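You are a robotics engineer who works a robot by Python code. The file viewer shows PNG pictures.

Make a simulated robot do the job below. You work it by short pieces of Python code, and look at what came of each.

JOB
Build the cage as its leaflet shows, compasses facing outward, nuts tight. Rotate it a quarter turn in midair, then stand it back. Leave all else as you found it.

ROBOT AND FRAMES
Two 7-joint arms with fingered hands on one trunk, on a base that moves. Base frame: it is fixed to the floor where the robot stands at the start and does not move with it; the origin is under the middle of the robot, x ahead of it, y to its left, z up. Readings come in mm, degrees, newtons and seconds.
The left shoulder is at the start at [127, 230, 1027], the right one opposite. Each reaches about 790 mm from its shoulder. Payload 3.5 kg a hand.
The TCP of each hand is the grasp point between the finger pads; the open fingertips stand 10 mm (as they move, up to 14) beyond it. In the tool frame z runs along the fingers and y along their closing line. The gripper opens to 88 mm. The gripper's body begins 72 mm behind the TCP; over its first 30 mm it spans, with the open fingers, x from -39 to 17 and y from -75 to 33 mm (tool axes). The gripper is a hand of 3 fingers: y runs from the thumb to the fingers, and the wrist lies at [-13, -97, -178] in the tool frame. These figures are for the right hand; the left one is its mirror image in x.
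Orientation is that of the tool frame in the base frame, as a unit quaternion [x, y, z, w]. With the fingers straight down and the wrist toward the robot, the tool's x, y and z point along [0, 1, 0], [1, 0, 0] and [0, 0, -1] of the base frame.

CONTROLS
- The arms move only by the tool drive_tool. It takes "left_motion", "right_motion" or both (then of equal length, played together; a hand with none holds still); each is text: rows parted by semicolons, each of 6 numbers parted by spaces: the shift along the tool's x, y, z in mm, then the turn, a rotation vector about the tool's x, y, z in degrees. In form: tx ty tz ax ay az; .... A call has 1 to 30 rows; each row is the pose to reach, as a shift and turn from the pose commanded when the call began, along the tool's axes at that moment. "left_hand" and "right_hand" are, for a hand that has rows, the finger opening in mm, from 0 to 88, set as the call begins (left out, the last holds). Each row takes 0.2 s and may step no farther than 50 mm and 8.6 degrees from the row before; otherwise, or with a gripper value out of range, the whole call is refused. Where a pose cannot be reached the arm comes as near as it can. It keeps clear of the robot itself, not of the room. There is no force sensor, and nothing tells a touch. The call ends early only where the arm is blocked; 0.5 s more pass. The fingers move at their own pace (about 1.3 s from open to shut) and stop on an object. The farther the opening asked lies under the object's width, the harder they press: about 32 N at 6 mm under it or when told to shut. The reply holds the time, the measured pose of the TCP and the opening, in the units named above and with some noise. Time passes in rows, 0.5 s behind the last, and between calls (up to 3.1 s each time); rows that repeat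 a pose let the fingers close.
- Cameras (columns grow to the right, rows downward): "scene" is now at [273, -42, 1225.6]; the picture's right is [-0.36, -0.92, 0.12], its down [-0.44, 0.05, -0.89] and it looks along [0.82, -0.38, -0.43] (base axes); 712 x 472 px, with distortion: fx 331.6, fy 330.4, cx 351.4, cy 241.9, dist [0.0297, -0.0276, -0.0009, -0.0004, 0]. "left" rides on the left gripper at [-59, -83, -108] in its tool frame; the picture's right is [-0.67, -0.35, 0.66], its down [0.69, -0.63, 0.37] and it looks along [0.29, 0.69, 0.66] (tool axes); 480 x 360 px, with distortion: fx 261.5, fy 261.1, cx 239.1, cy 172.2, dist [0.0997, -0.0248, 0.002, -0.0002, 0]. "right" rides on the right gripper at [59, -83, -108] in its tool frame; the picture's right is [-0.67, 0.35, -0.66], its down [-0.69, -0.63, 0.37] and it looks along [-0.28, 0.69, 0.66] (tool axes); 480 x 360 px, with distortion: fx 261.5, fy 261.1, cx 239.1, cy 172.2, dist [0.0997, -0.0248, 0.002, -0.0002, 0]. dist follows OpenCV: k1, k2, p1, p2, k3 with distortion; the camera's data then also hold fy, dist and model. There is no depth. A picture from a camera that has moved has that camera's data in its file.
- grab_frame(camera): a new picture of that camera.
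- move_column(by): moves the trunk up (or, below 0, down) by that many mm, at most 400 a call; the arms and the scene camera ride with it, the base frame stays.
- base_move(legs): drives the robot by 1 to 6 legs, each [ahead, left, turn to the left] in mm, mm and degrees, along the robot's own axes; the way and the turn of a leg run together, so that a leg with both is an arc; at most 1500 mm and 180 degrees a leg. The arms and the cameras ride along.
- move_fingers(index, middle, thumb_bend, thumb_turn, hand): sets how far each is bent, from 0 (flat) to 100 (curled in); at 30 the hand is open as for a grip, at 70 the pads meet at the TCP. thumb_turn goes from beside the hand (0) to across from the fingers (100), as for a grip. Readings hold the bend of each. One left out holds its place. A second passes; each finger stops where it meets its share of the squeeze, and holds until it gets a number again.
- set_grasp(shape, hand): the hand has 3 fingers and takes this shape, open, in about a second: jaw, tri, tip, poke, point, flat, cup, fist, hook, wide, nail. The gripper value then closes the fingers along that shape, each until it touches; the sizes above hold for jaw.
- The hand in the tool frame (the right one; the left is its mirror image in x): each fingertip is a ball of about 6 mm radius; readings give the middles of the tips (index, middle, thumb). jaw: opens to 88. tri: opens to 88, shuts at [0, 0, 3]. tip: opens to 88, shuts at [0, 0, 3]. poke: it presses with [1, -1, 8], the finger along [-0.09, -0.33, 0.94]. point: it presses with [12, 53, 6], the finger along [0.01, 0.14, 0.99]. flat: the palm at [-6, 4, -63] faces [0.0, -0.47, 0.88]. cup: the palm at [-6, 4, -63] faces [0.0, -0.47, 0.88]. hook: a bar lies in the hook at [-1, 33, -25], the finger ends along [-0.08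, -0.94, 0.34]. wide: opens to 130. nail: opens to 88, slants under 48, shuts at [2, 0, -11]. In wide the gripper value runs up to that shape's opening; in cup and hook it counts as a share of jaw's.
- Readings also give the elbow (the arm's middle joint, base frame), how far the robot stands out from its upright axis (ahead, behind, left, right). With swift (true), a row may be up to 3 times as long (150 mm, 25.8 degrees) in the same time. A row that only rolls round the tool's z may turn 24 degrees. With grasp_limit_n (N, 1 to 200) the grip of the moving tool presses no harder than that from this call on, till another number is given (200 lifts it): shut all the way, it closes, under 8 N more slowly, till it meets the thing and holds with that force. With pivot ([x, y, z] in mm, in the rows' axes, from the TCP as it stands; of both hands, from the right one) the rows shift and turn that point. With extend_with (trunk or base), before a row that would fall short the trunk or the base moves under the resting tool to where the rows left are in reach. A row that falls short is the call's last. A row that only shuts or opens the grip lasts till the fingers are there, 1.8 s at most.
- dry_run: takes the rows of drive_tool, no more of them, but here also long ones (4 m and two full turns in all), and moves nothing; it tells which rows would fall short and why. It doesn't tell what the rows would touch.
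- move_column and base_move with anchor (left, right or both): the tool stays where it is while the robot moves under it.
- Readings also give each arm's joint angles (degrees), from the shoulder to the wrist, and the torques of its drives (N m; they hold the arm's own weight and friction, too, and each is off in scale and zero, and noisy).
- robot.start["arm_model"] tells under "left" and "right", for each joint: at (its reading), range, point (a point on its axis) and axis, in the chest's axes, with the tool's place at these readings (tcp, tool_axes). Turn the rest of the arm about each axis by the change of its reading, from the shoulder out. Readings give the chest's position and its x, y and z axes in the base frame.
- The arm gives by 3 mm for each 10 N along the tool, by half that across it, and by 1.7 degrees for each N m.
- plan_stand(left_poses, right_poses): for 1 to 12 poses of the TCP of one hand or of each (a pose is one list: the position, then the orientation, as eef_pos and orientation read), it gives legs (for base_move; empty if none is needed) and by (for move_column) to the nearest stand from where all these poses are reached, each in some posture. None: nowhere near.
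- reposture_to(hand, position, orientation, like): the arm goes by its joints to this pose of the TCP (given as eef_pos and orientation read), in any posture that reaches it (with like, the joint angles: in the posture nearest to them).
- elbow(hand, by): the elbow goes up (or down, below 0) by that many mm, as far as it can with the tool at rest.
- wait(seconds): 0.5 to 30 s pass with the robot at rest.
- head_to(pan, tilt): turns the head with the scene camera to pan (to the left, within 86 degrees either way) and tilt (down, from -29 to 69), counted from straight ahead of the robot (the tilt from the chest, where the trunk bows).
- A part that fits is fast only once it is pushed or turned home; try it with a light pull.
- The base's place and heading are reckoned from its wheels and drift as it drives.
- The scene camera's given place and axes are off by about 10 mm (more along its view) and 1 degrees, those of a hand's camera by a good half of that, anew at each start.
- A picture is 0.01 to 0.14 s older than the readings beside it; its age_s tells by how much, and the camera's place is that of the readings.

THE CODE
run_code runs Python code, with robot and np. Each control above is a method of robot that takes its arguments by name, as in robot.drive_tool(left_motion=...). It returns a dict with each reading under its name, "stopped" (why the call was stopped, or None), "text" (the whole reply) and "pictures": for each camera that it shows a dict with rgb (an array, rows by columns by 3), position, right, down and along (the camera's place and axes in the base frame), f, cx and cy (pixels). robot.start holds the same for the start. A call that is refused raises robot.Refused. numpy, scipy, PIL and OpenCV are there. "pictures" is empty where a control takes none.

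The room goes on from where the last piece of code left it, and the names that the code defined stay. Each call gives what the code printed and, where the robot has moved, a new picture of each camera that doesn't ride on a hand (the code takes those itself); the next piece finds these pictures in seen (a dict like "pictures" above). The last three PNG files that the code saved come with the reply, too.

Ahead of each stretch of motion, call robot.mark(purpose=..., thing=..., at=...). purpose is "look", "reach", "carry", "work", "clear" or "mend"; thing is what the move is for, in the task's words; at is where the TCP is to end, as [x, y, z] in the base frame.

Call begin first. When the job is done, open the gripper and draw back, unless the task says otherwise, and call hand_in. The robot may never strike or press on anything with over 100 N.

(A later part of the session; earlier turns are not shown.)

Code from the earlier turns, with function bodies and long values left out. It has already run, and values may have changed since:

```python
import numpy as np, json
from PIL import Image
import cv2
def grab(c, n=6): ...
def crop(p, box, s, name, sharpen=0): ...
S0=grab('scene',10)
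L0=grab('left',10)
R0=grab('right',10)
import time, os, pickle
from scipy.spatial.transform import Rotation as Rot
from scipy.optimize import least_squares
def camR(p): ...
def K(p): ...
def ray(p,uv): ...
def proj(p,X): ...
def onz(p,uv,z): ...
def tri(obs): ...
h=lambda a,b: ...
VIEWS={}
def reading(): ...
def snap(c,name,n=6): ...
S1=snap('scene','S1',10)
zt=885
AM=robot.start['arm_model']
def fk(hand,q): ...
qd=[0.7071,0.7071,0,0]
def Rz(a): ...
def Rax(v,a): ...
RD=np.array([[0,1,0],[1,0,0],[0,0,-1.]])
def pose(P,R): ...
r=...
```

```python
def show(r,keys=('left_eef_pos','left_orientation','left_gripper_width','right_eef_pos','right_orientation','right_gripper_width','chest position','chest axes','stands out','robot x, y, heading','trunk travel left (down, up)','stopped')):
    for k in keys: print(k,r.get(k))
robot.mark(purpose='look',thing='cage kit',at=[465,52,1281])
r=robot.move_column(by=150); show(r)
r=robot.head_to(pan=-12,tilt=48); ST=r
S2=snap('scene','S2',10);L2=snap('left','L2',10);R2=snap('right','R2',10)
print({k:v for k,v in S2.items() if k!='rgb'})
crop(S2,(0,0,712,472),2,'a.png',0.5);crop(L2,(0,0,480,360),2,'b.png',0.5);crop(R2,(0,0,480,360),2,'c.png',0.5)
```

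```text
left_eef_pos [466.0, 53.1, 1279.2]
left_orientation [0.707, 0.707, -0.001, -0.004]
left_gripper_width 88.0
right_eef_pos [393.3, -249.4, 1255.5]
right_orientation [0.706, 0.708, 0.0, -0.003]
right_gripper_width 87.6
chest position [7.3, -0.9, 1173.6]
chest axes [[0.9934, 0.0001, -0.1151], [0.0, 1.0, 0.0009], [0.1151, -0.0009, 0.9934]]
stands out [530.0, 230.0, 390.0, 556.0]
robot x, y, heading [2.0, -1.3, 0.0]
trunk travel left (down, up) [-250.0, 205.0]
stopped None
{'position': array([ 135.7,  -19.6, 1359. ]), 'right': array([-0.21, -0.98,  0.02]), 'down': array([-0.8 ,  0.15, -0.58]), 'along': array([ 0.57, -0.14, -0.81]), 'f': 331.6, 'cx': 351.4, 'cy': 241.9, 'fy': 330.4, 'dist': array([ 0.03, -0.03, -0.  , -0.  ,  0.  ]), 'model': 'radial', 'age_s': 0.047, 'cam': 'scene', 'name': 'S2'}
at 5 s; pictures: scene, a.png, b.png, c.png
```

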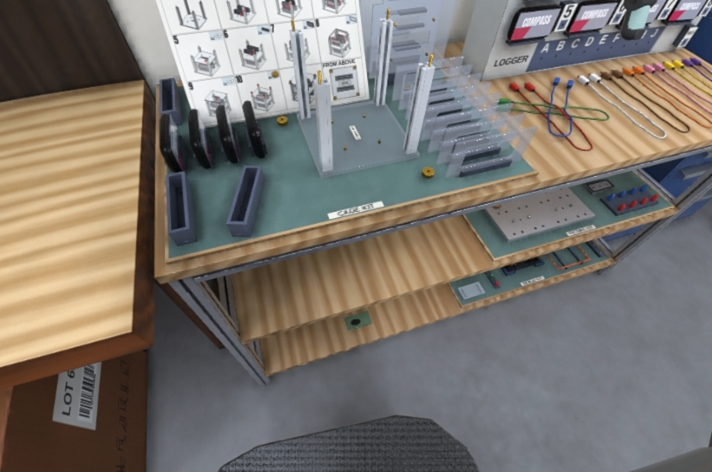

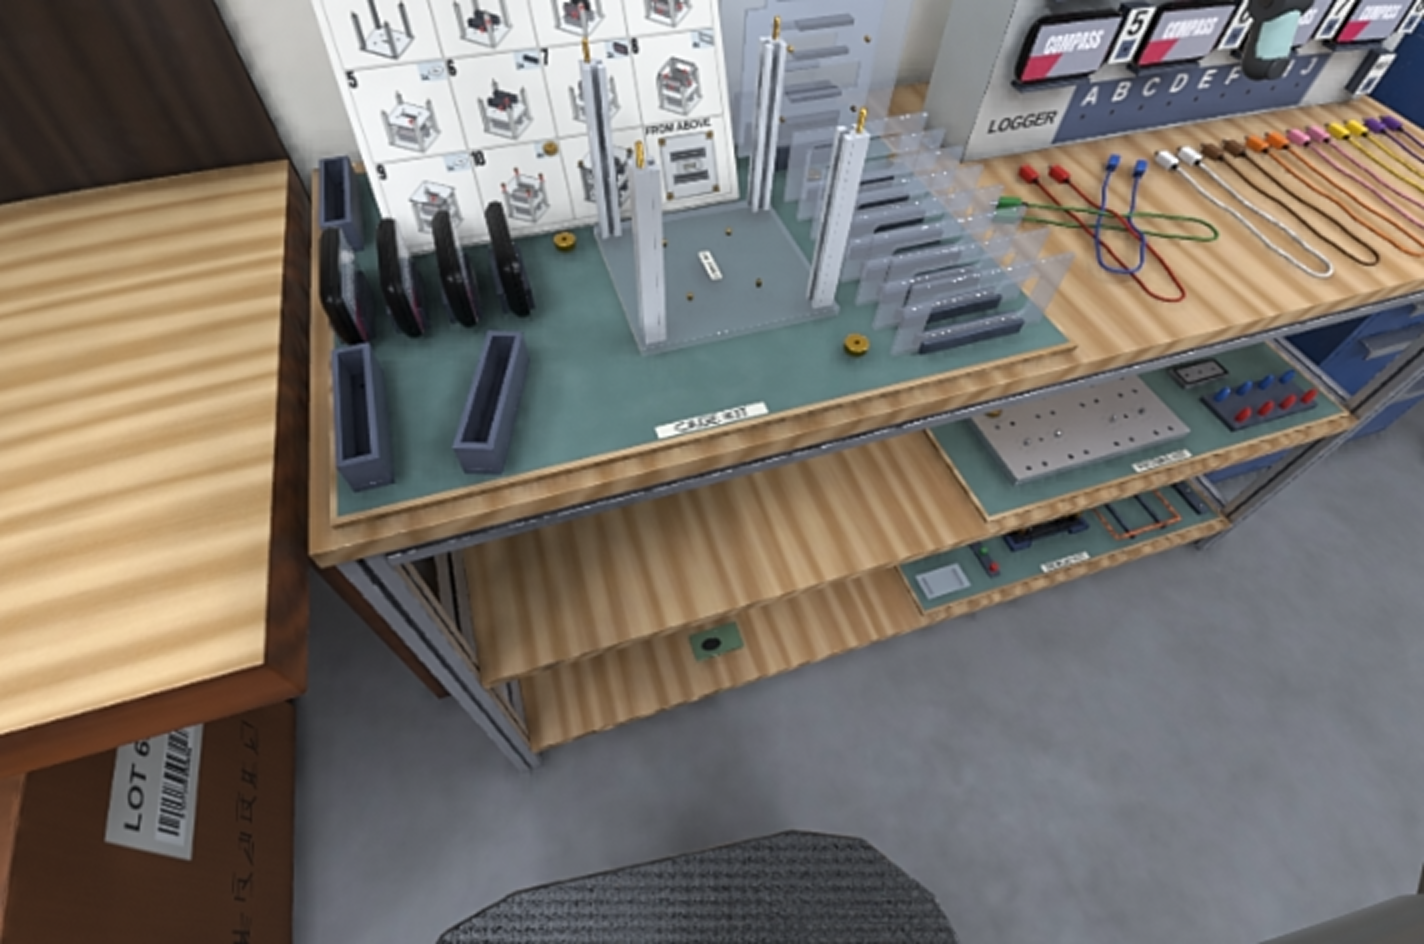

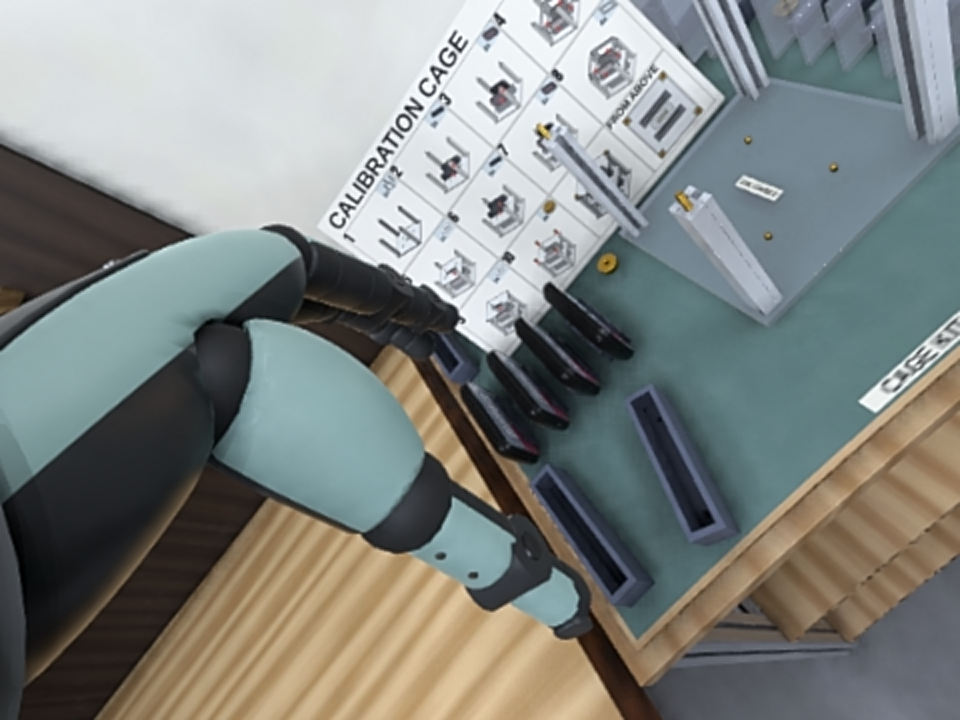

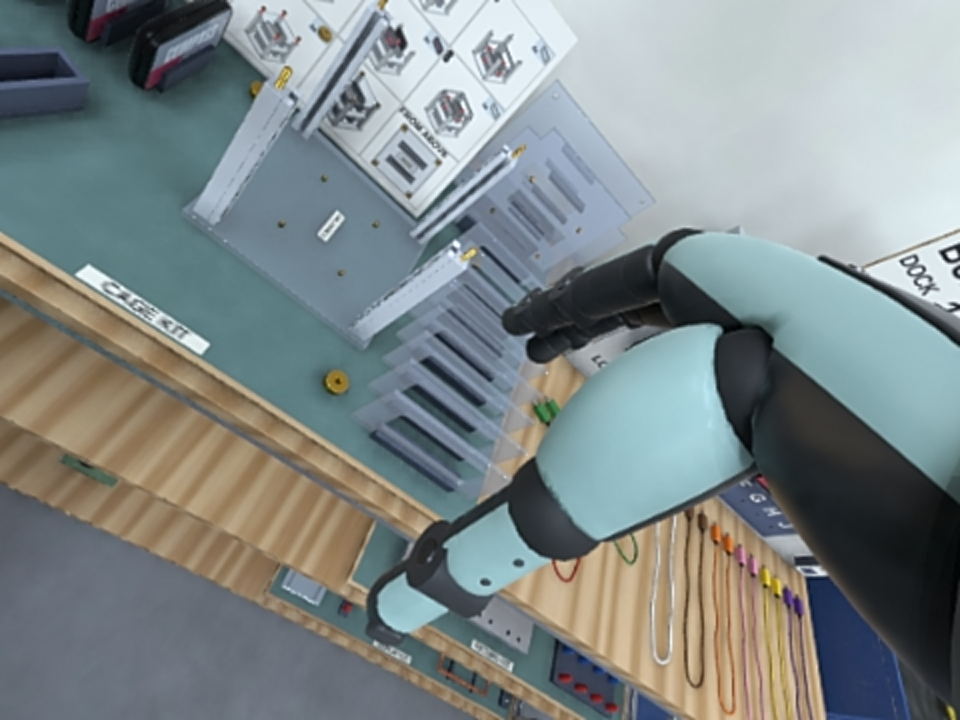

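```python
for z in (0,150,250,350):
    print(z,[onz(S2,h(*uv),z) for uv in [(437,940),(515,893),(790,830),(865,840),(930,893),(958,940)]])
print('leg',onz(S2,h(530,768),0),onz(S2,h(1205,548),0))
print('desk',onz(S2,h(265,660),885),onz(S2,h(288,162),885), tri([(S2,h(265,660)),(S1,h(258,858))]),tri([(S2,h(288,162)),(S1,h(555,270))]))
print('table corner',tri([(S2,h(311,555)),(S1,h(402,694)),(L2,h(646,685)),(L0,h(548,698))]))
print('shelf',tri([(S2,h(484,682)),(S1,h(583,920))]))
```

```text
0 [array([246.73, 378.55,   0.  ]), array([288.38, 248.85,   0.  ]), array([ 284.99, -245.48,    0.  ]), array([ 241.67, -374.98,    0.  ]), array([ 140.08, -458.35,    0.  ]), array([  66.1 , -477.75,    0.  ])]
150 [array([234.47, 334.61, 150.  ]), array([271.53, 219.22, 150.  ]), array([ 268.51, -220.55,  150.  ]), array([ 229.97, -335.76,  150.  ]), array([ 139.6 , -409.92,  150.  ]), array([  73.78, -427.18,  150.  ])]
250 [array([226.3 , 305.31, 250.  ]), array([260.29, 199.47, 250.  ]), array([ 257.53, -203.93,  250.  ]), array([ 222.18, -309.61,  250.  ]), array([ 139.27, -377.63,  250.  ]), array([  78.91, -393.47,  250.  ])]
350 [array([218.13, 276.01, 350.  ]), array([249.06, 179.72, 350.  ]), array([ 246.54, -187.31,  350.  ]), array([ 214.38, -283.46,  350.  ]), array([ 138.95, -345.35,  350.  ]), array([  84.03, -359.76,  350.  ])]
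leg [488.68 212.14   0.  ] [  667.06 -1388.68     0.  ]
desk [371.87 242.86 885.  ] [1070.48  321.52  885.  ] (array([365.35, 235.51, 900.7 ]), [array([-0.9, -0.7]), array([0.7, 1.6])]) (array([1019.2 ,  304.66,  910.26]), [array([-0.7,  0.4]), array([ 0.7, -0.3])])
table corner (array([473.74, 238.42, 862.75]), [array([-3.3, -0.7]), array([-0.2,  0.3]), array([1.5, 0. ]), array([ 1.4, -1.4])])
shelf (array([473.31, 180.47, 511.91]), [array([-1.7, -0.1]), array([2.1, 0.9])])
at 5 s; pictures: none, as the robot has not moved
```

```python
import itertools
from scipy.sparse import lil_matrix
sift=cv2.SIFT_create(contrastThreshold=0.015,edgeThreshold=8)
FEAT={}
def gray(p,s=1):
    g=cv2.cvtColor(np.clip(p['rgb'],0,255).astype(np.float32),cv2.COLOR_RGB2GRAY)
    return cv2.resize(g,None,fx=s,fy=s,interpolation=cv2.INTER_CUBIC) if s!=1 else g
def handmask(c):
    m=np.full((360,480),255,np.uint8)
    poly=np.array([(0,165),(60,122),(140,106),(200,128),(236,148),(236,185),(200,190),(232,235),(300,280),(302,325),(270,325),(170,280),(110,245),(20,345),(20,360),(0,360)])
    if c=='right': poly[:,0]=480-poly[:,0]
    cv2.fillPoly(m,[poly],0); return m
def feats(n):
    if n not in FEAT:
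        p=VIEWS[n]; g=np.clip(gray(p,2),0,255).astype(np.uint8)
        m=None if p['cam']=='scene' else cv2.resize(handmask(p['cam']),None,fx=2,fy=2)
        k,d=sift.detectAndCompute(g,m)
        d=np.sqrt(d/(d.sum(1,keepdims=True)+1e-9))
        FEAT[n]=((np.array([x.pt for x in k])+.5)/2-.5-0.125,d.astype(np.float32))
    return FEAT[n]
def match(a,b,gate=8,ratio=0.8,cams=None):
    (ka,da),(kb,db)=feats(a),feats(b); out=[]
    pa,pb=(VIEWS[a],VIEWS[b]) if cams is None else (cams(a),cams(b))
    for m,n in cv2.BFMatcher().knnMatch(da,db,k=2):
        if m.distance<ratio*n.distance:
            X,e=tri([(pa,ka[m.queryIdx]),(pb,kb[m.trainIdx])])
            if np.abs(e).max()<gate and 400<X[0]<1300 and 400<X[2]<1400: out.append((m.queryIdx,m.trainIdx,X))
    return out
names=['S0','S1','S2','L0','L2','R0','R2']
M={}
for a,b in itertools.combinations(names,2):
    M[a,b]=match(a,b); print(a,b,len(M[a,b]),end='; ')
```

```text
S0 S1 320; S0 S2 437; S0 L0 236; S0 L2 277; S0 R0 215; S0 R2 203; S1 S2 232; S1 L0 216; S1 L2 241; S1 R0 61; S1 R2 109; S2 L0 213; S2 L2 252; S2 R0 139; S2 R2 214; L0 L2 329; L0 R0 22; L0 R2 56; L2 R0 71; L2 R2 116; R0 R2 172;
at 5 s; pictures: none, as the robot has not moved
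```

```python
CAL={'scene':np.zeros(6),'left':np.zeros(6),'right':np.zeros(6)}   # t(mm), w(deg) in camera axes
DV={}   # per view small correction (t mm, w deg, camera axes)
EP={0:np.zeros(3)}  # per base epoch: dx,dy,dheading about EPC
EPC={0:np.zeros(3)}
for p in VIEWS.values(): p.setdefault('ep',0)
def campose(p,cal=None,dv=None,ep=None):
    cal=CAL[p['cam']] if cal is None else cal
    dv=DV.get(p['name'],np.zeros(6)) if dv is None else dv
    ep=EP[p['ep']] if ep is None else ep
    R=camR(p); P=np.array(p['position'],float)
    P=P+R@(cal[:3]+dv[:3]); R=R@Rot.from_rotvec(np.radians(cal[3:]+dv[3:])).as_matrix()
    E=Rz(ep[2]); c=EPC[p['ep']]
    return E@(P-c)+c+np.array([ep[0],ep[1],0]),E@R
def C(n):
    p=VIEWS[n] if isinstance(n,str) else n
    P,R=campose(p); q=dict(p); q['position']=P; q['right'],q['down'],q['along']=R.T; return q
def undist(p,uv):
    return cv2.undistortPointsIter(np.array(uv,float).reshape(-1,1,2),K(p),np.array(p['dist'],float),None,None,(3,50,1e-9))[:,0]
def tracks(M):
    par={}
    def f(x):
        while par.setdefault(x,x)!=x: x=par[x]
        return x
    key=lambda n,i:(n,)+tuple(np.round(feats(n)[0][i],2))
    for (a,b),ms in M.items():
        for i,j,_ in ms: par[f(key(a,i))]=f(key(b,j))
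    T={}
    for x in list(par): T.setdefault(f(x),[]).append((x[0],np.array(x[1:])))
    return [t for t in T.values() if len({n for n,_ in t})==len(t)]
def BA(T,names,sv=(0.3,0.08),sig=0.35,verbose=True,fix_ep=(0,),extra=None):
    cams=['scene','left','right']; eps=[e for e in sorted({VIEWS[n]['ep'] for n in names}) if e not in fix_ep]
    vi=[];ti=[];N=[];F=[]
    for k,t in enumerate(T):
        for n,uv in t:
            vi.append(names.index(n));ti.append(k);N.append(undist(VIEWS[n],uv)[0]);F.append(VIEWS[n]['f'])
    vi=np.array(vi);ti=np.array(ti);N=np.array(N);F=np.array(F);D=np.c_[N,np.ones(len(N))];D/=np.linalg.norm(D,axis=1)[:,None]
    W=np.ones(len(N)); dist=np.ones(len(N))*600
    def unpack(x):
        return {c:x[6*i:6*i+6] for i,c in enumerate(cams)},{n:x[18+6*i:24+6*i] for i,n in enumerate(names)},{e:x[18+6*len(names)+3*i:21+6*len(names)+3*i] for i,e in enumerate(eps)}
    def rep(x):
        cal,dv,ep=unpack(x)
        PR=[campose(VIEWS[n],cal[VIEWS[n]['cam']],dv[n],ep.get(VIEWS[n]['ep'])) for n in names]
        P=np.array([a for a,b in PR])[vi];R=np.array([b for a,b in PR])[vi]
        d=np.einsum('nij,nj->ni',R,D); Mx=(np.eye(3)-d[:,:,None]*d[:,None,:])*((W*F/dist)**2)[:,None,None]
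        A=np.zeros((len(T),3,3));b=np.zeros((len(T),3));np.add.at(A,ti,Mx);np.add.at(b,ti,np.einsum('nij,nj->ni',Mx,P))
        X=np.linalg.solve(A+1e-12*np.eye(3),b[...,None])[...,0]
        Xc=np.einsum('nji,nj->ni',R,X[ti]-P)
        return (Xc[:,:2]/Xc[:,2:]-N)*F[:,None],X,np.linalg.norm(Xc,axis=1)
    pri=np.r_[[6,6,10,.7,.7,.7],[3.5,3.5,5,.4,.4,.4],[3.5,3.5,5,.4,.4,.4],np.tile([sv[0]]*3+[sv[1]]*3,len(names)),np.tile([10,10,1.5],len(eps))]
    def res(x):
        e=rep(x)[0]; out=[(e*W[:,None]).ravel()/sig,x/pri]
        if extra: out.append(extra(*unpack(x)))
        return np.concatenate(out)
    x=np.r_[np.concatenate([CAL[c] for c in cams]),np.concatenate([DV.get(n,np.zeros(6)) for n in names]),np.concatenate([EP[e] for e in eps]) if eps else []]
    for it,c in enumerate([4,2,1,.6,.5,.5]):
        e,X,dist=rep(x); dist=np.clip(dist,50,3000); en=np.linalg.norm(e,axis=1)
        tm=np.zeros(len(T));np.maximum.at(tm,ti,en)
        W=1/np.sqrt(1+(tm[ti]/c)**2)**2
        W=np.maximum(W,1e-4)
        s=least_squares(res,x,max_nfev=6); x=s.x
    e,X,_=rep(x); en=np.linalg.norm(e,axis=1)
    cal,dv,ep=unpack(x); CAL.update(cal);DV.update(dv);EP.update(ep)
    sd=np.sqrt(np.diag(np.linalg.inv(s.jac.T@s.jac)))
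    if verbose:
        print('tracks',len(T),'median err',np.median(en),'inl',(en<1).mean())
        for i,c in enumerate(cams): print(c,cal[c],'+-',sd[6*i:6*i+6])
        for n in names: print(n,dv[n],end=' | ')
        print(ep)
    return X,e
T=tracks(M); t0=time.time(); X,e=BA(T,names); print(time.time()-t0)
```

```text
tracks 1288 median err 0.1786982932197529 inl 0.8742857142857143
scene [-8.67  8.91  4.38 -0.02 -0.51 -0.38] +- [0.95 1.36 0.95 0.11 0.12 0.12]
left [ 4.2   0.48 -6.55 -0.61  0.08  0.33] +- [1.43 0.96 0.99 0.14 0.12 0.13]
right [-2.4   1.54 -4.47 -0.43 -0.29 -0.72] +- [1.   1.52 1.14 0.12 0.12 0.13]
S0 [-0.18  0.03  0.09 -0.04  0.01 -0.02] | S1 [ 0.1  -0.15 -0.01  0.01  0.04 -0.01] | S2 [ 0.06  0.14 -0.07  0.03 -0.05  0.02] | L0 [-0.07 -0.11  0.01  0.   -0.07  0.01] | L2 [ 0.1   0.11 -0.03 -0.03  0.07  0.  ] | R0 [ 0.01  0.17 -0.    0.06 -0.    0.01] | R2 [-0.03 -0.16 -0.01 -0.08 -0.01 -0.04] | {}
3.4004628658294678
at 5 s; pictures: none, as the robot has not moved
```

```python
def T3(**o): 
    X,e=tri([(C(n),uv) for n,uv in o.items()]); return X,np.round(np.linalg.norm(e,axis=1),1)
def blob(n,uv,r=4,kind='gold'):
    a=VIEWS[n]['rgb']; x,y=uv
    for _ in range(3):
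        x0,y0=int(round(x)),int(round(y)); s=a[max(y0-r,0):y0+r+1,max(x0-r,0):x0+r+1]
        w=(s[...,0]+s[...,1])/2-s[...,2]
        bg=np.median(np.r_[w[0],w[-1],w[:,0],w[:,-1]]); w=np.clip(w-bg-3,0,None)
        yy,xx=np.mgrid[max(y0-r,0):max(y0-r,0)+w.shape[0],max(x0-r,0):max(x0-r,0)+w.shape[1]]
        x,y=(w*xx).sum()/w.sum(),(w*yy).sum()/w.sum()
    return (x,y)
PTS={}
for nm,o in {
 'pinFL':dict(S0=h(559,608),L0=h(714,148),R0=h(348,139),S1=h(987,449),S2=h(690,296),L2=h(768,236),R2=h(282,224)),
 'pinFR':dict(S0=h(651,591),L0=h(793,57),R0=h(414,203),S1=h(1094,446),S2=h(758,283),L2=h(834,167),R2=h(341,273)),
 'pinBR':dict(S0=h(609,533),L0=h(697,41),R0=h(447,154),S1=h(1045,379),S2=h(728,232),L2=h(748,140),R2=h(375,224)),
 'pinBL':dict(S0=h(527,545),R0=h(390,93),R2=h(324,178)),
 'deckpinTR':dict(S0=(280+472/5,120+298/5),S1=h(1276,170),R0=(200+687/5,417/5),R2=h(579,230),S2=h(866,38)),
 }.items():
    PTS[nm],e=T3(**{n:blob(n,uv) for n,uv in o.items()}); print(nm,PTS[nm],e)
for nm,o in {
 'nut1':dict(S0=h(391,541),L0=h(539,200),S1=h(823,364),S2=h(564,239),L2=h(608,262)),
 'nut2':dict(S0=h(788,665),R0=h(419,327),S1=h(1280,556),S2=h(856,342),R2=h(337,382)),
 'studFL':dict(S0=h(496,396),L0=h(566,39),S1=h(987,200),S2=h(639,142),R2=h(288,68)),
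 'studFR':dict(S0=h(777,387),R0=h(614,146),S1=h(1365,188),S2=h(863,109),R2=h(475,252)),
 'studBR':dict(S0=h(663,320),R0=h(641,43),S1=h(1174,112),S2=h(777,18),R2=h(524,147)),
 'studBL':dict(S0=h(443,315),L0=h(429,2),S1=h(908,124),S2=h(585,39),L2=h(538,126)),
 'cornerFL':dict(S0=h(484,693),L0=h(711,256),S1=h(907,515),S2=h(644,355),L2=h(768,326)),
 'leafTR':dict(S0=h(587,229),S1=h(1073,9),R2=h(577,40)),
 'leafTL':dict(L0=h(192,153),S1=h(612,33),L2=h(317,226)),
 'leafBR':dict(S0=h(620,503),S1=h(1058,348),S2=h(738,199),L2=h(725,101),R2=h(416,217)),
 'lidTL':dict(S0=h(601,275),S1=h(1083,66),R2=h(558,81)),
 'lidTR':dict(S0=h(768,282),S1=h(1327,60),R2=h(655,202),R0=h(763,133)),
 'deckTL':dict(S0=h(650,301),S1=h(1147,92),R2=h(554,128),R0=h(664,35)),
 'deckTRlow':dict(S0=h(792,324),S1=h(1356,119),R0=h(732,175)),
 'win1BL':dict(S0=h(832,680),S1=h(1342,588),R0=h(435,371),R2=h(354,415),S2=h(891,354)),
 'matFR':dict(S0=h(1044,663),S2=h(1076,346)),
 }.items():
    PTS[nm],e=T3(**o); print(nm,PTS[nm],e)
```

```text
pinFL [ 708.64 -119.12  882.69] [0.2 0.  0.3 0.2 0.  0.  0.1]
pinFR [ 718.03 -198.37  882.8 ] [0.2 0.1 0.2 0.1 0.  0.1 0.2]
pinBR [ 817.13 -186.39  882.99] [0.1 0.1 0.1 0.2 0.1 0.1 0.1]
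pinBL [ 807.86 -107.12  882.72] [0.2 0.1 0.1]
deckpinTR [ 973.07 -383.85 1014.62] [0.2 0.2 0.1 0.1 0.2]
nut1 [831.44   5.19 883.52] [0.4 0.3 0.5 0.4 0.4]
nut2 [ 606.67 -274.39  882.26] [0.1 0.1 0.4 0.2 0.5]
studFL [ 653.4   -67.96 1080.63] [0.1 0.4 0.7 0.2 0.1]
studFR [ 677.46 -261.78 1079.46] [0.1 0.3 1.2 0.4 1.1]
studBR [ 871.15 -238.07 1079.64] [0.4 0.4 0.5 0.3 0.3]
studBL [ 847.12  -44.64 1080.16] [0.6 0.2 0.3 0.1 0.4]
cornerFL [642.33 -57.25 867.54] [0.6 0.3 0.7 0.7 0.4]
leafTR [1043.93 -198.78 1133.54] [0.4 0.6 0.1]
leafTL [ 996.39  216.37 1132.23] [0.2 0.3 0.1]
leafBR [ 893.43 -216.45  874.19] [0.4 0.9 0.1 1.1 0.6]
lidTL [1041.04 -217.95 1087.84] [0.5 0.6 0.3]
lidTR [1052.07 -433.21 1091.57] [0.2 0.8 0.4 0.6]
deckTL [ 971.11 -254.72 1076.85] [0.4 0.4 0.3 0.7]
deckTRlow [ 968.57 -429.19 1058.87] [0.5 1.1 0.6]
win1BL [ 600.93 -315.14  863.78] [0.5 0.3 0.6 0.1 0.2]
matFR [ 577.32 -513.76  864.44] [0.3 0.3]
at 5 s; pictures: none, as the robot has not moved
```

```python
def rectify(n,O,ex,ey,w,hh,s):
    p=C(n); xs=np.arange(int(w*s))/s; ys=np.arange(int(hh*s))/s
    G=np.array(O,float)[None,None]+xs[None,:,None]*np.array(ex,float)+ys[:,None,None]*np.array(ey,float)
    Xc=(G.reshape(-1,3)-p['position'])@camR(p)
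    uv=proj(p,G.reshape(-1,3)); bad=(Xc[:,2]<1)|(np.hypot(Xc[:,0],Xc[:,1])>1.5*Xc[:,2]); uv[bad]=-100
    uv=uv.reshape(len(ys),len(xs),2).astype(np.float32)
    return cv2.remap(p['rgb'].astype(np.float32),uv[...,0],uv[...,1],cv2.INTER_CUBIC)
def save(a,name): Image.fromarray(np.clip(a,0,255).astype(np.uint8)).save(name)
CH=6.9; CC=np.array([762.8,-152.8,0]); CR=Rz(CH)
def W(u,v,z): return CC+CR@np.array([u,v,z],float)     # cage frame -> base
def Wi(X): return (np.array(X,float)-CC)@CR
def topview(n,z,u1=350,v1=420,w=850,hh=680,s=1.6,grid=50):
    a=rectify(n,W(u1,v1,z),-CR[:,1],-CR[:,0],w,hh,s); a=np.clip(a,0,255).astype(np.uint8).copy()
    for v in range(int(np.ceil((v1-w)/grid)*grid),int(v1)+1,grid):
        x=int(round((v1-v)*s)); cv2.line(a,(x,0),(x,8),(255,0,0),1); cv2.putText(a,str(v),(x-12,20),0,0.35,(255,0,0),1)
        for u in range(int(np.ceil((u1-hh)/grid)*grid),int(u1)+1,grid): cv2.circle(a,(x,int(round((u1-u)*s))),1,(255,0,0),-1)
    for u in range(int(np.ceil((u1-hh)/grid)*grid),int(u1)+1,grid):
        y=int(round((u1-u)*s)); cv2.putText(a,str(u),(0,y+3),0,0.35,(255,0,0),1)
    return a
save(topview('S2',868),'a.png')
for k,v in PTS.items(): print(k,Wi(v))
TL,TR,BR=PTS['leafTL'],PTS['leafTR'],PTS['leafBR']
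ex=(TR-TL)/np.linalg.norm(TR-TL); ey=BR-TR; ey-=ex*(ey@ex); ey/=np.linalg.norm(ey)
st=np.array([rectify(n,TL,ex,ey,420,300,3.4) for n in ['S0','S1','L0','L2','R0','R2','S2']])
save(st[0],'b.png')
```

```text
pinFL [-49.73  39.94 882.69]
pinFR [-49.92 -39.86 882.8 ]
pinBR [ 49.9  -39.87 882.99]
pinBL [ 50.23  39.93 882.72]
deckpinTR [ 180.99 -254.64 1014.62]
nut1 [ 87.12 148.6  883.52]
nut2 [-169.61 -101.95  882.26]
studFL [ -98.41   97.37 1080.63]
studFR [ -97.81  -97.94 1079.46]
studBR [  97.32  -97.67 1079.64]
studBL [  96.71   97.25 1080.16]
cornerFL [-108.12  109.34  867.54]
leafTR [ 273.57  -79.42 1133.54]
leafTL [ 276.25  338.43 1132.23]
leafBR [122.04 -78.88 874.19]
lidTL [ 268.4   -98.1  1087.84]
lidTR [ 253.49 -313.13 1091.57]
deckTL [ 194.56 -126.21 1076.85]
deckTRlow [ 171.08 -299.11 1058.87]
win1BL [-180.2  -141.72  863.78]
matFR [-227.5  -336.07  864.44]
at 5 s; pictures: a.png, b.png
```

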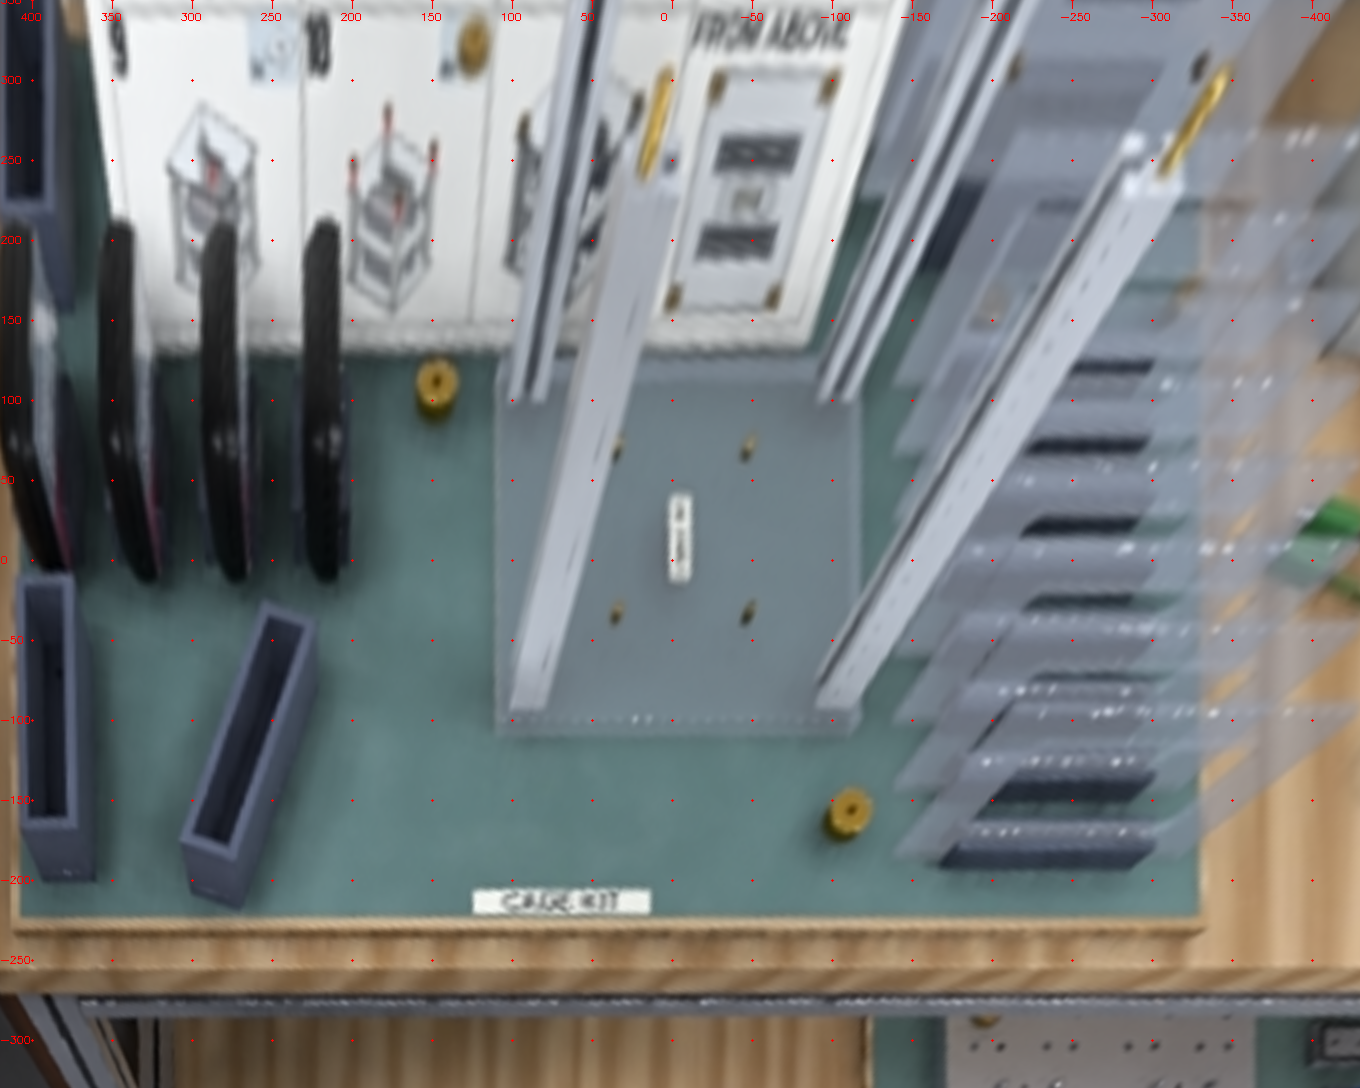

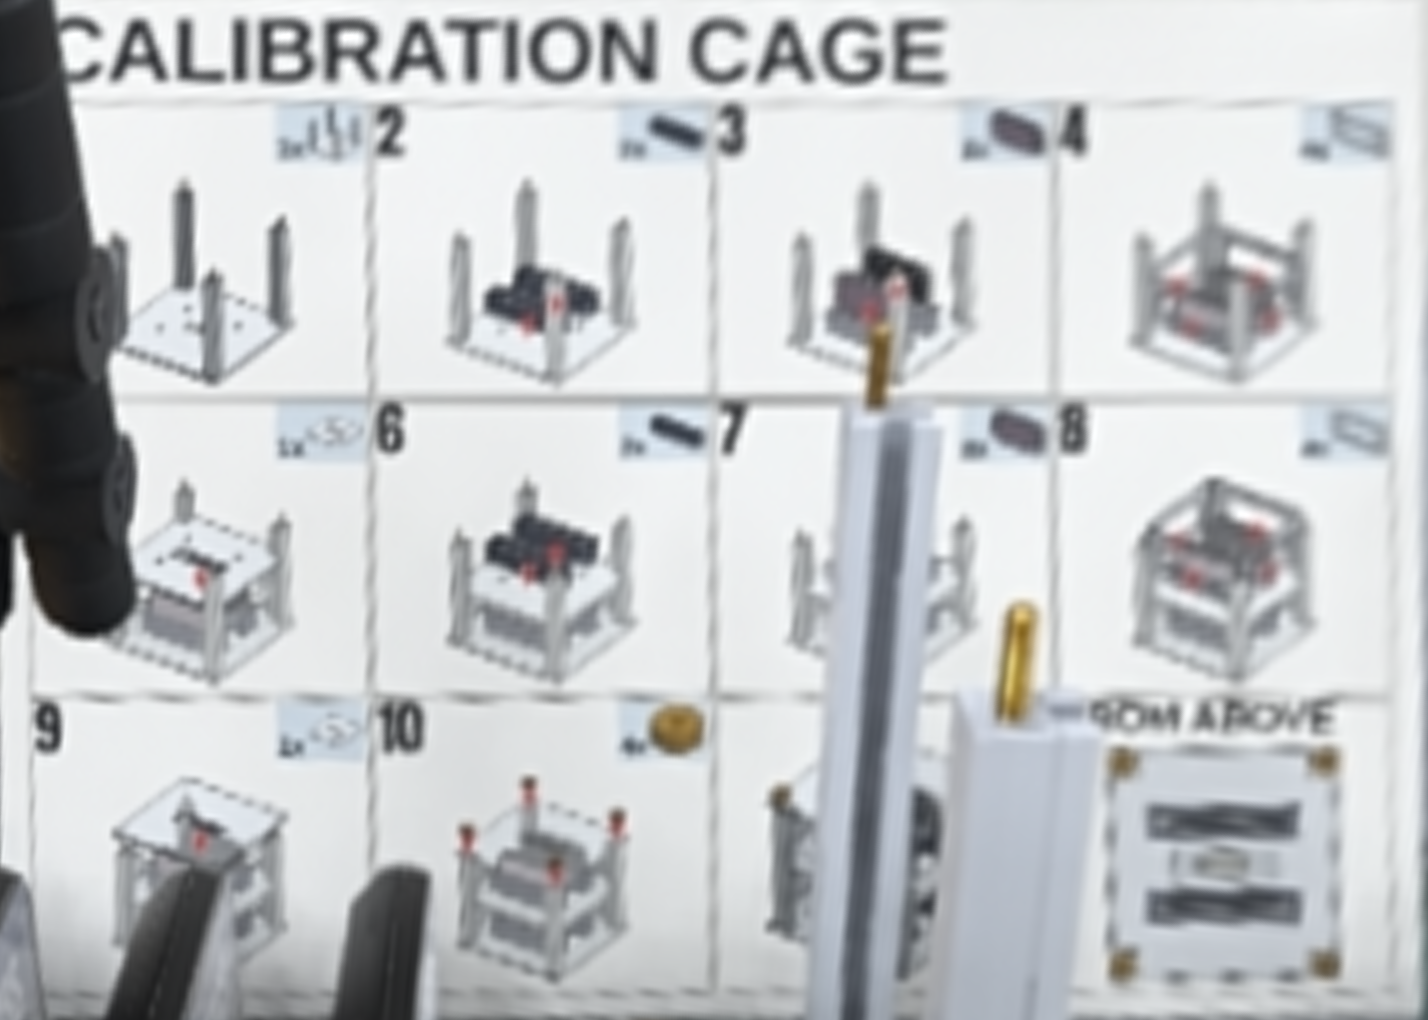

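```python
print([onz(C('S2'),h(295,900),z) for z in(0,300,500)])
def legto(P,hd,cur):
    th=hd-cur[2]; d=np.array(P[:2])-np.array(cur[:2]); a=np.radians(th)
    d=Rz(-cur[2]-th/2)[:2,:2]@d
    if abs(a)>1e-6: d*= (a/2)/np.sin(a/2)
    return [float(d[0]),float(d[1]),float(th)]
tgt=W(-555,20,0); leg=legto(tgt,CH,ST['robot x, y, heading']); print(tgt,leg)
robot.mark(purpose='reach',thing='cage kit',at=[float(x) for x in W(-90,73,1279)])
r=robot.base_move(legs=[leg]); show(r)
r=robot.head_to(pan=0,tilt=36); ST=r
EPN=1; EP[1]=np.zeros(3); EPC[1]=np.array([r['robot x, y, heading'][0],r['robot x, y, heading'][1],0.])
_snap=snap
def snap(c,name,n=8):
    p=_snap(c,name,n); p['ep']=EPN; p['st']=ST; FEAT.pop(name,None); return p
snap('scene','S3');snap('left','L3');snap('right','R3')
def full(n,name,s=2): 
    p=VIEWS[n]; crop(p,(0,0,p['rgb'].shape[1],p['rgb'].shape[0]),s,name,0.5)
full('S3','a.png');full('L3','b.png',2.5);full('R3','c.png',2.5)
```

```text
[array([344.01, 630.4 ,   0.  ]), array([297.05, 488.01, 300.  ]), array([265.74, 393.08, 500.  ])]
[ 209.42 -199.62    0.  ] [195.22453938117565, -210.57043059498272, 6.9]
left_eef_pos [662.9, -94.0, 1280.9]
left_orientation [0.664, 0.747, -0.001, -0.002]
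left_gripper_width 88.0
right_eef_pos [626.2, -402.4, 1256.6]
right_orientation [0.665, 0.747, 0.002, -0.002]
right_gripper_width 87.6
chest position [215.4, -200.2, 1174.1]
chest axes [[0.9867, 0.1154, -0.1147], [-0.116, 0.9933, 0.0011], [0.114, 0.0122, 0.9934]]
stands out [528.0, 265.0, 390.0, 556.0]
robot x, y, heading [208.0, -198.9, 6.7]
trunk travel left (down, up) [-250.0, 205.0]
stopped None
at 9 s; pictures: scene, a.png, b.png, c.png
```

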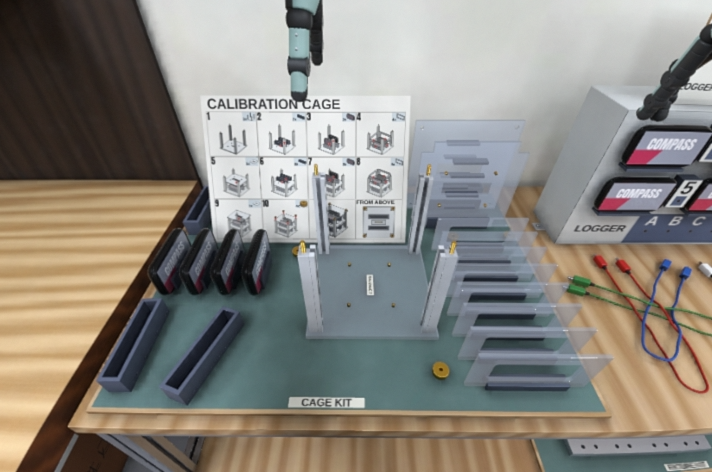

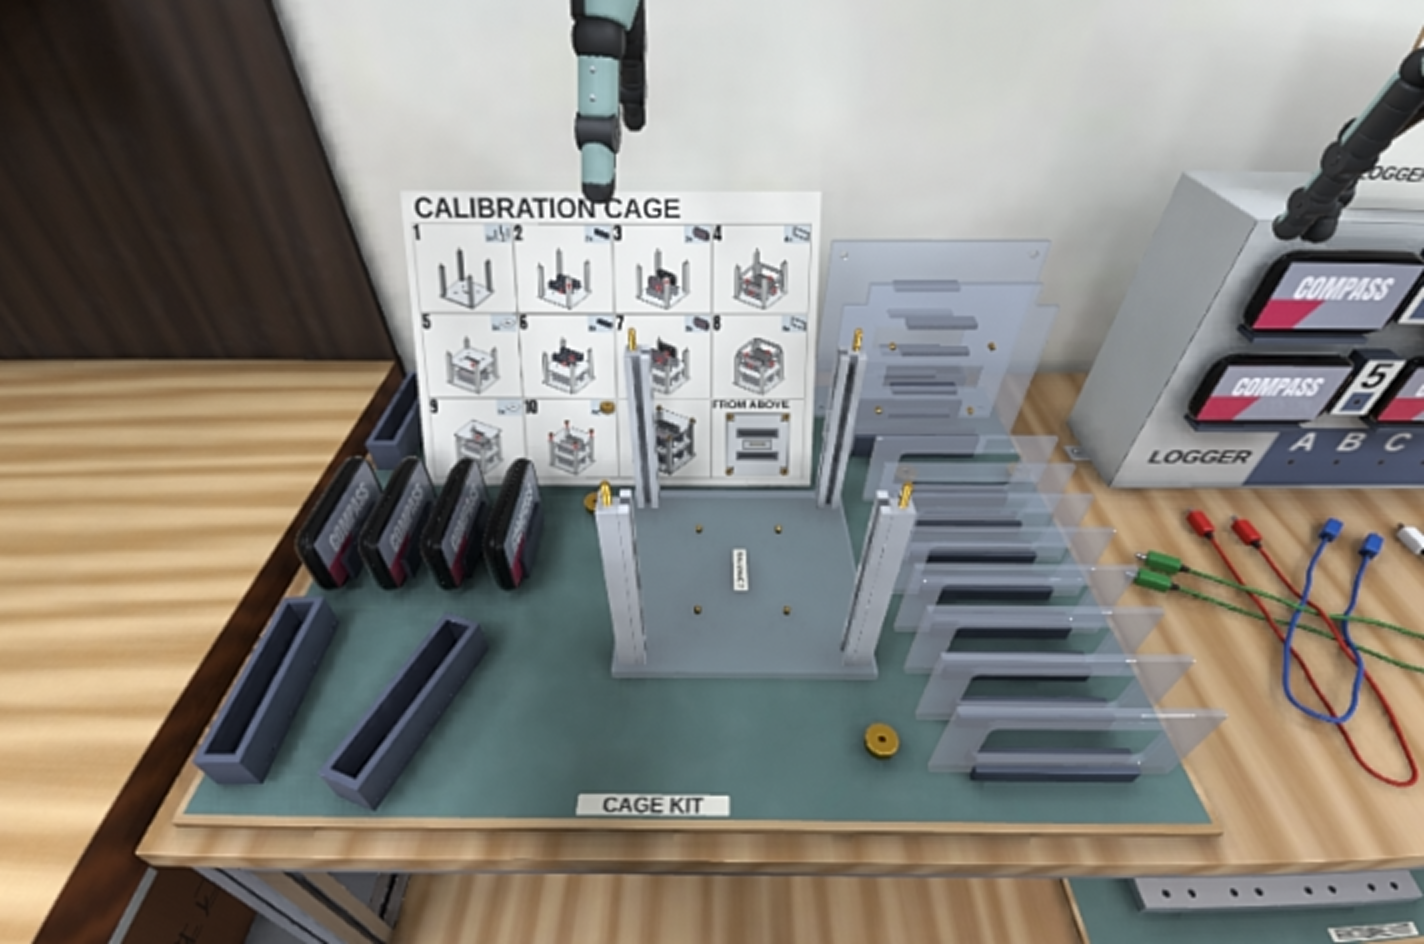

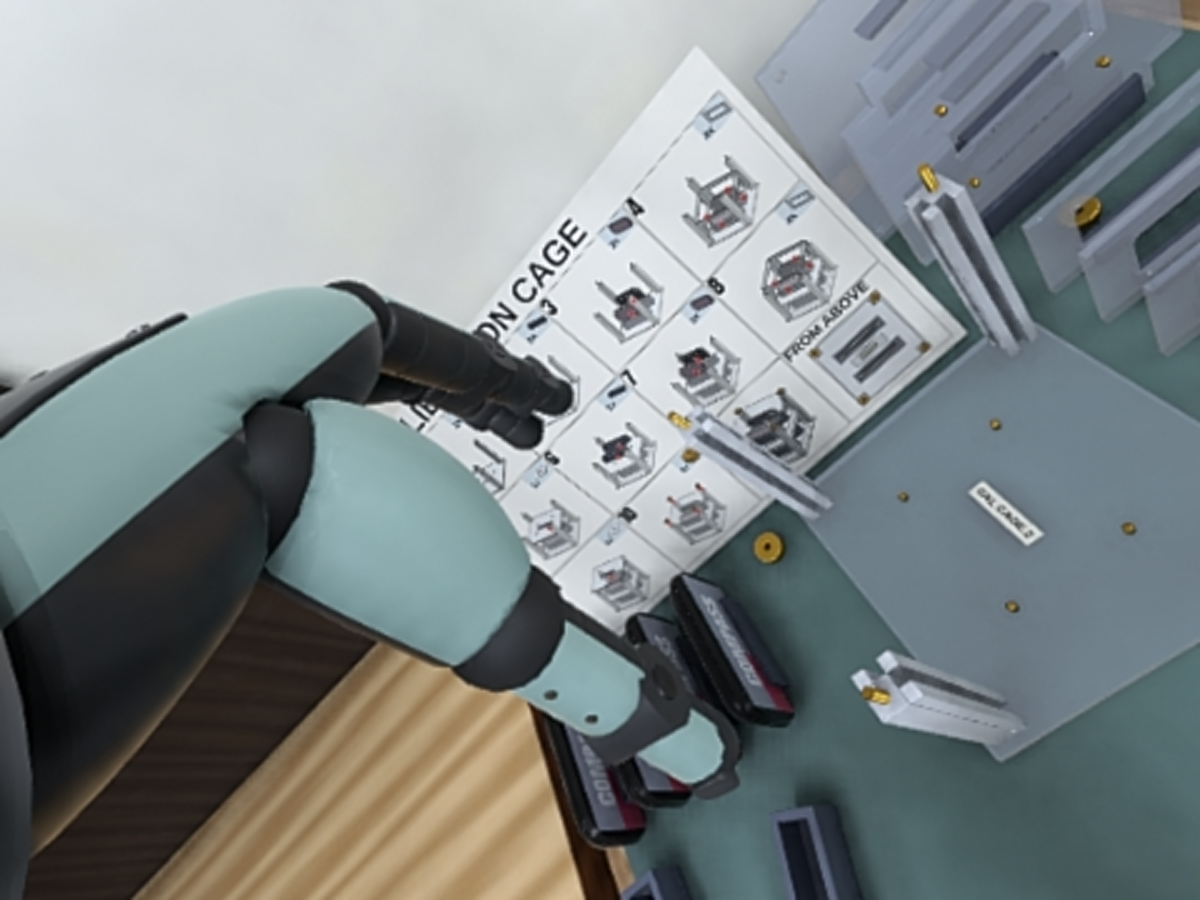

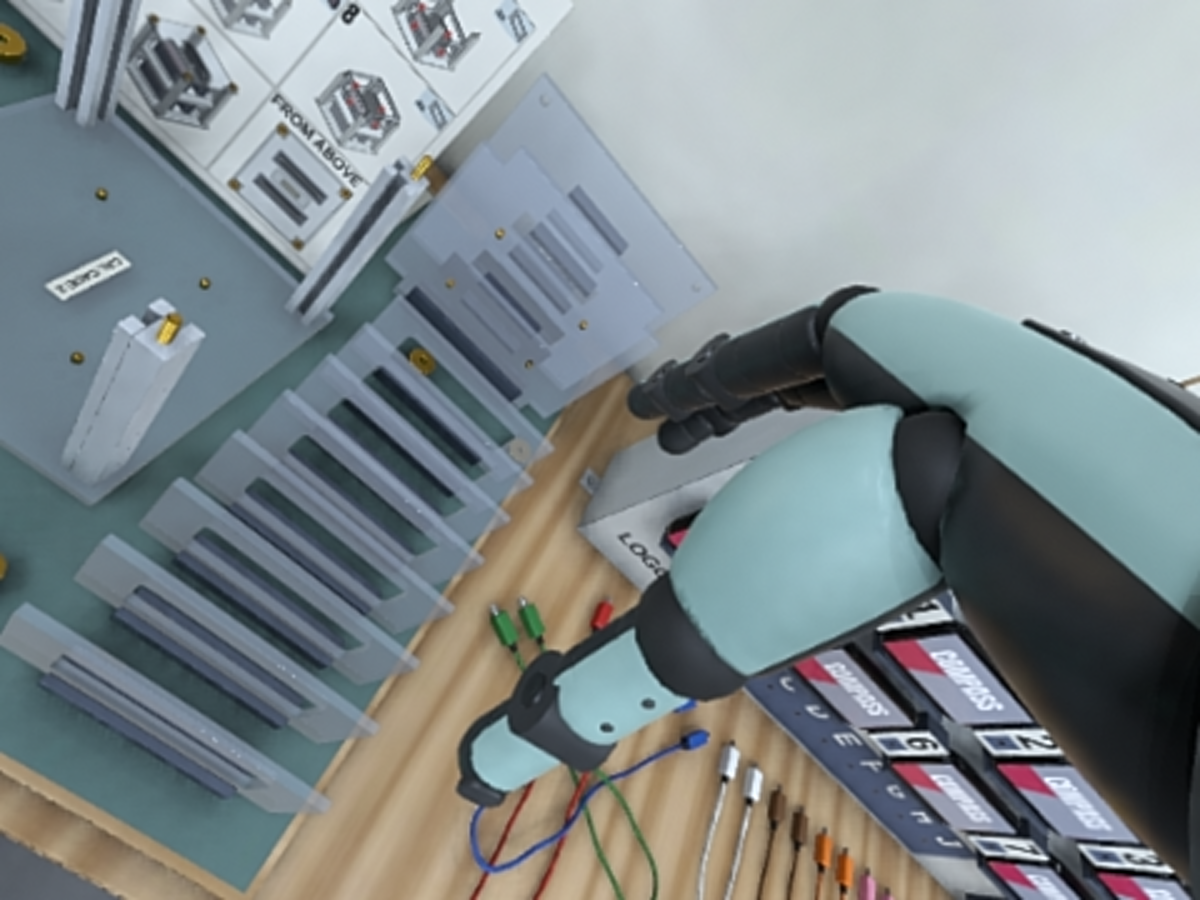

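```python
def addviews(new,others=None,gate=10):
    global names,T
    for a in new:
        for b in (others if others is not None else list(names)):
            if b!=a: M[b,a]=match(b,a,gate=gate,cams=C)
        if a not in names: names.append(a)
    T=tracks(M)
addviews(['S3','L3','R3'])
X,e=BA(T,names)
crop(VIEWS['S3'],(400,110,545,255),9,'a.png',0.8)
crop(VIEWS['L3'],(290,0,480,150),7,'b.png',0.8)
crop(VIEWS['R3'],(130,20,300,200),7,'c.png',0.8)
```

```text
tracks 1668 median err 0.20192665588318687 inl 0.8528998595223761
scene [-8.22  9.08  3.94 -0.05 -0.51 -0.37] +- [0.87 1.19 0.88 0.09 0.11 0.12]
left [ 4.42  0.31 -7.03 -0.62  0.16  0.32] +- [1.3  0.91 0.96 0.12 0.11 0.12]
right [-2.26  2.16 -5.06 -0.45 -0.31 -0.68] +- [0.89 1.36 1.05 0.11 0.1  0.12]
S0 [-0.17  0.04  0.06 -0.04  0.04 -0.04] | S1 [ 0.   -0.09 -0.11  0.01  0.03  0.01] | S2 [ 0.04  0.13 -0.17  0.02 -0.05  0.03] | L0 [-0.1  -0.05  0.04 -0.01 -0.1   0.04] | L2 [ 0.04  0.08  0.02 -0.04  0.03  0.02] | R0 [-0.01  0.24  0.15  0.04  0.   -0.  ] | R2 [ 0.05 -0.08  0.11 -0.09 -0.01 -0.06] | S3 [ 0.11 -0.05  0.22  0.   -0.03 -0.01] | L3 [ 0.1  -0.03 -0.08  0.02  0.07 -0.05] | R3 [-0.05 -0.15 -0.28  0.03 -0.01  0.03] | {1: array([-2.61,  2.51,  0.13])}
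at 9 s; pictures: a.png, b.png, c.png
```

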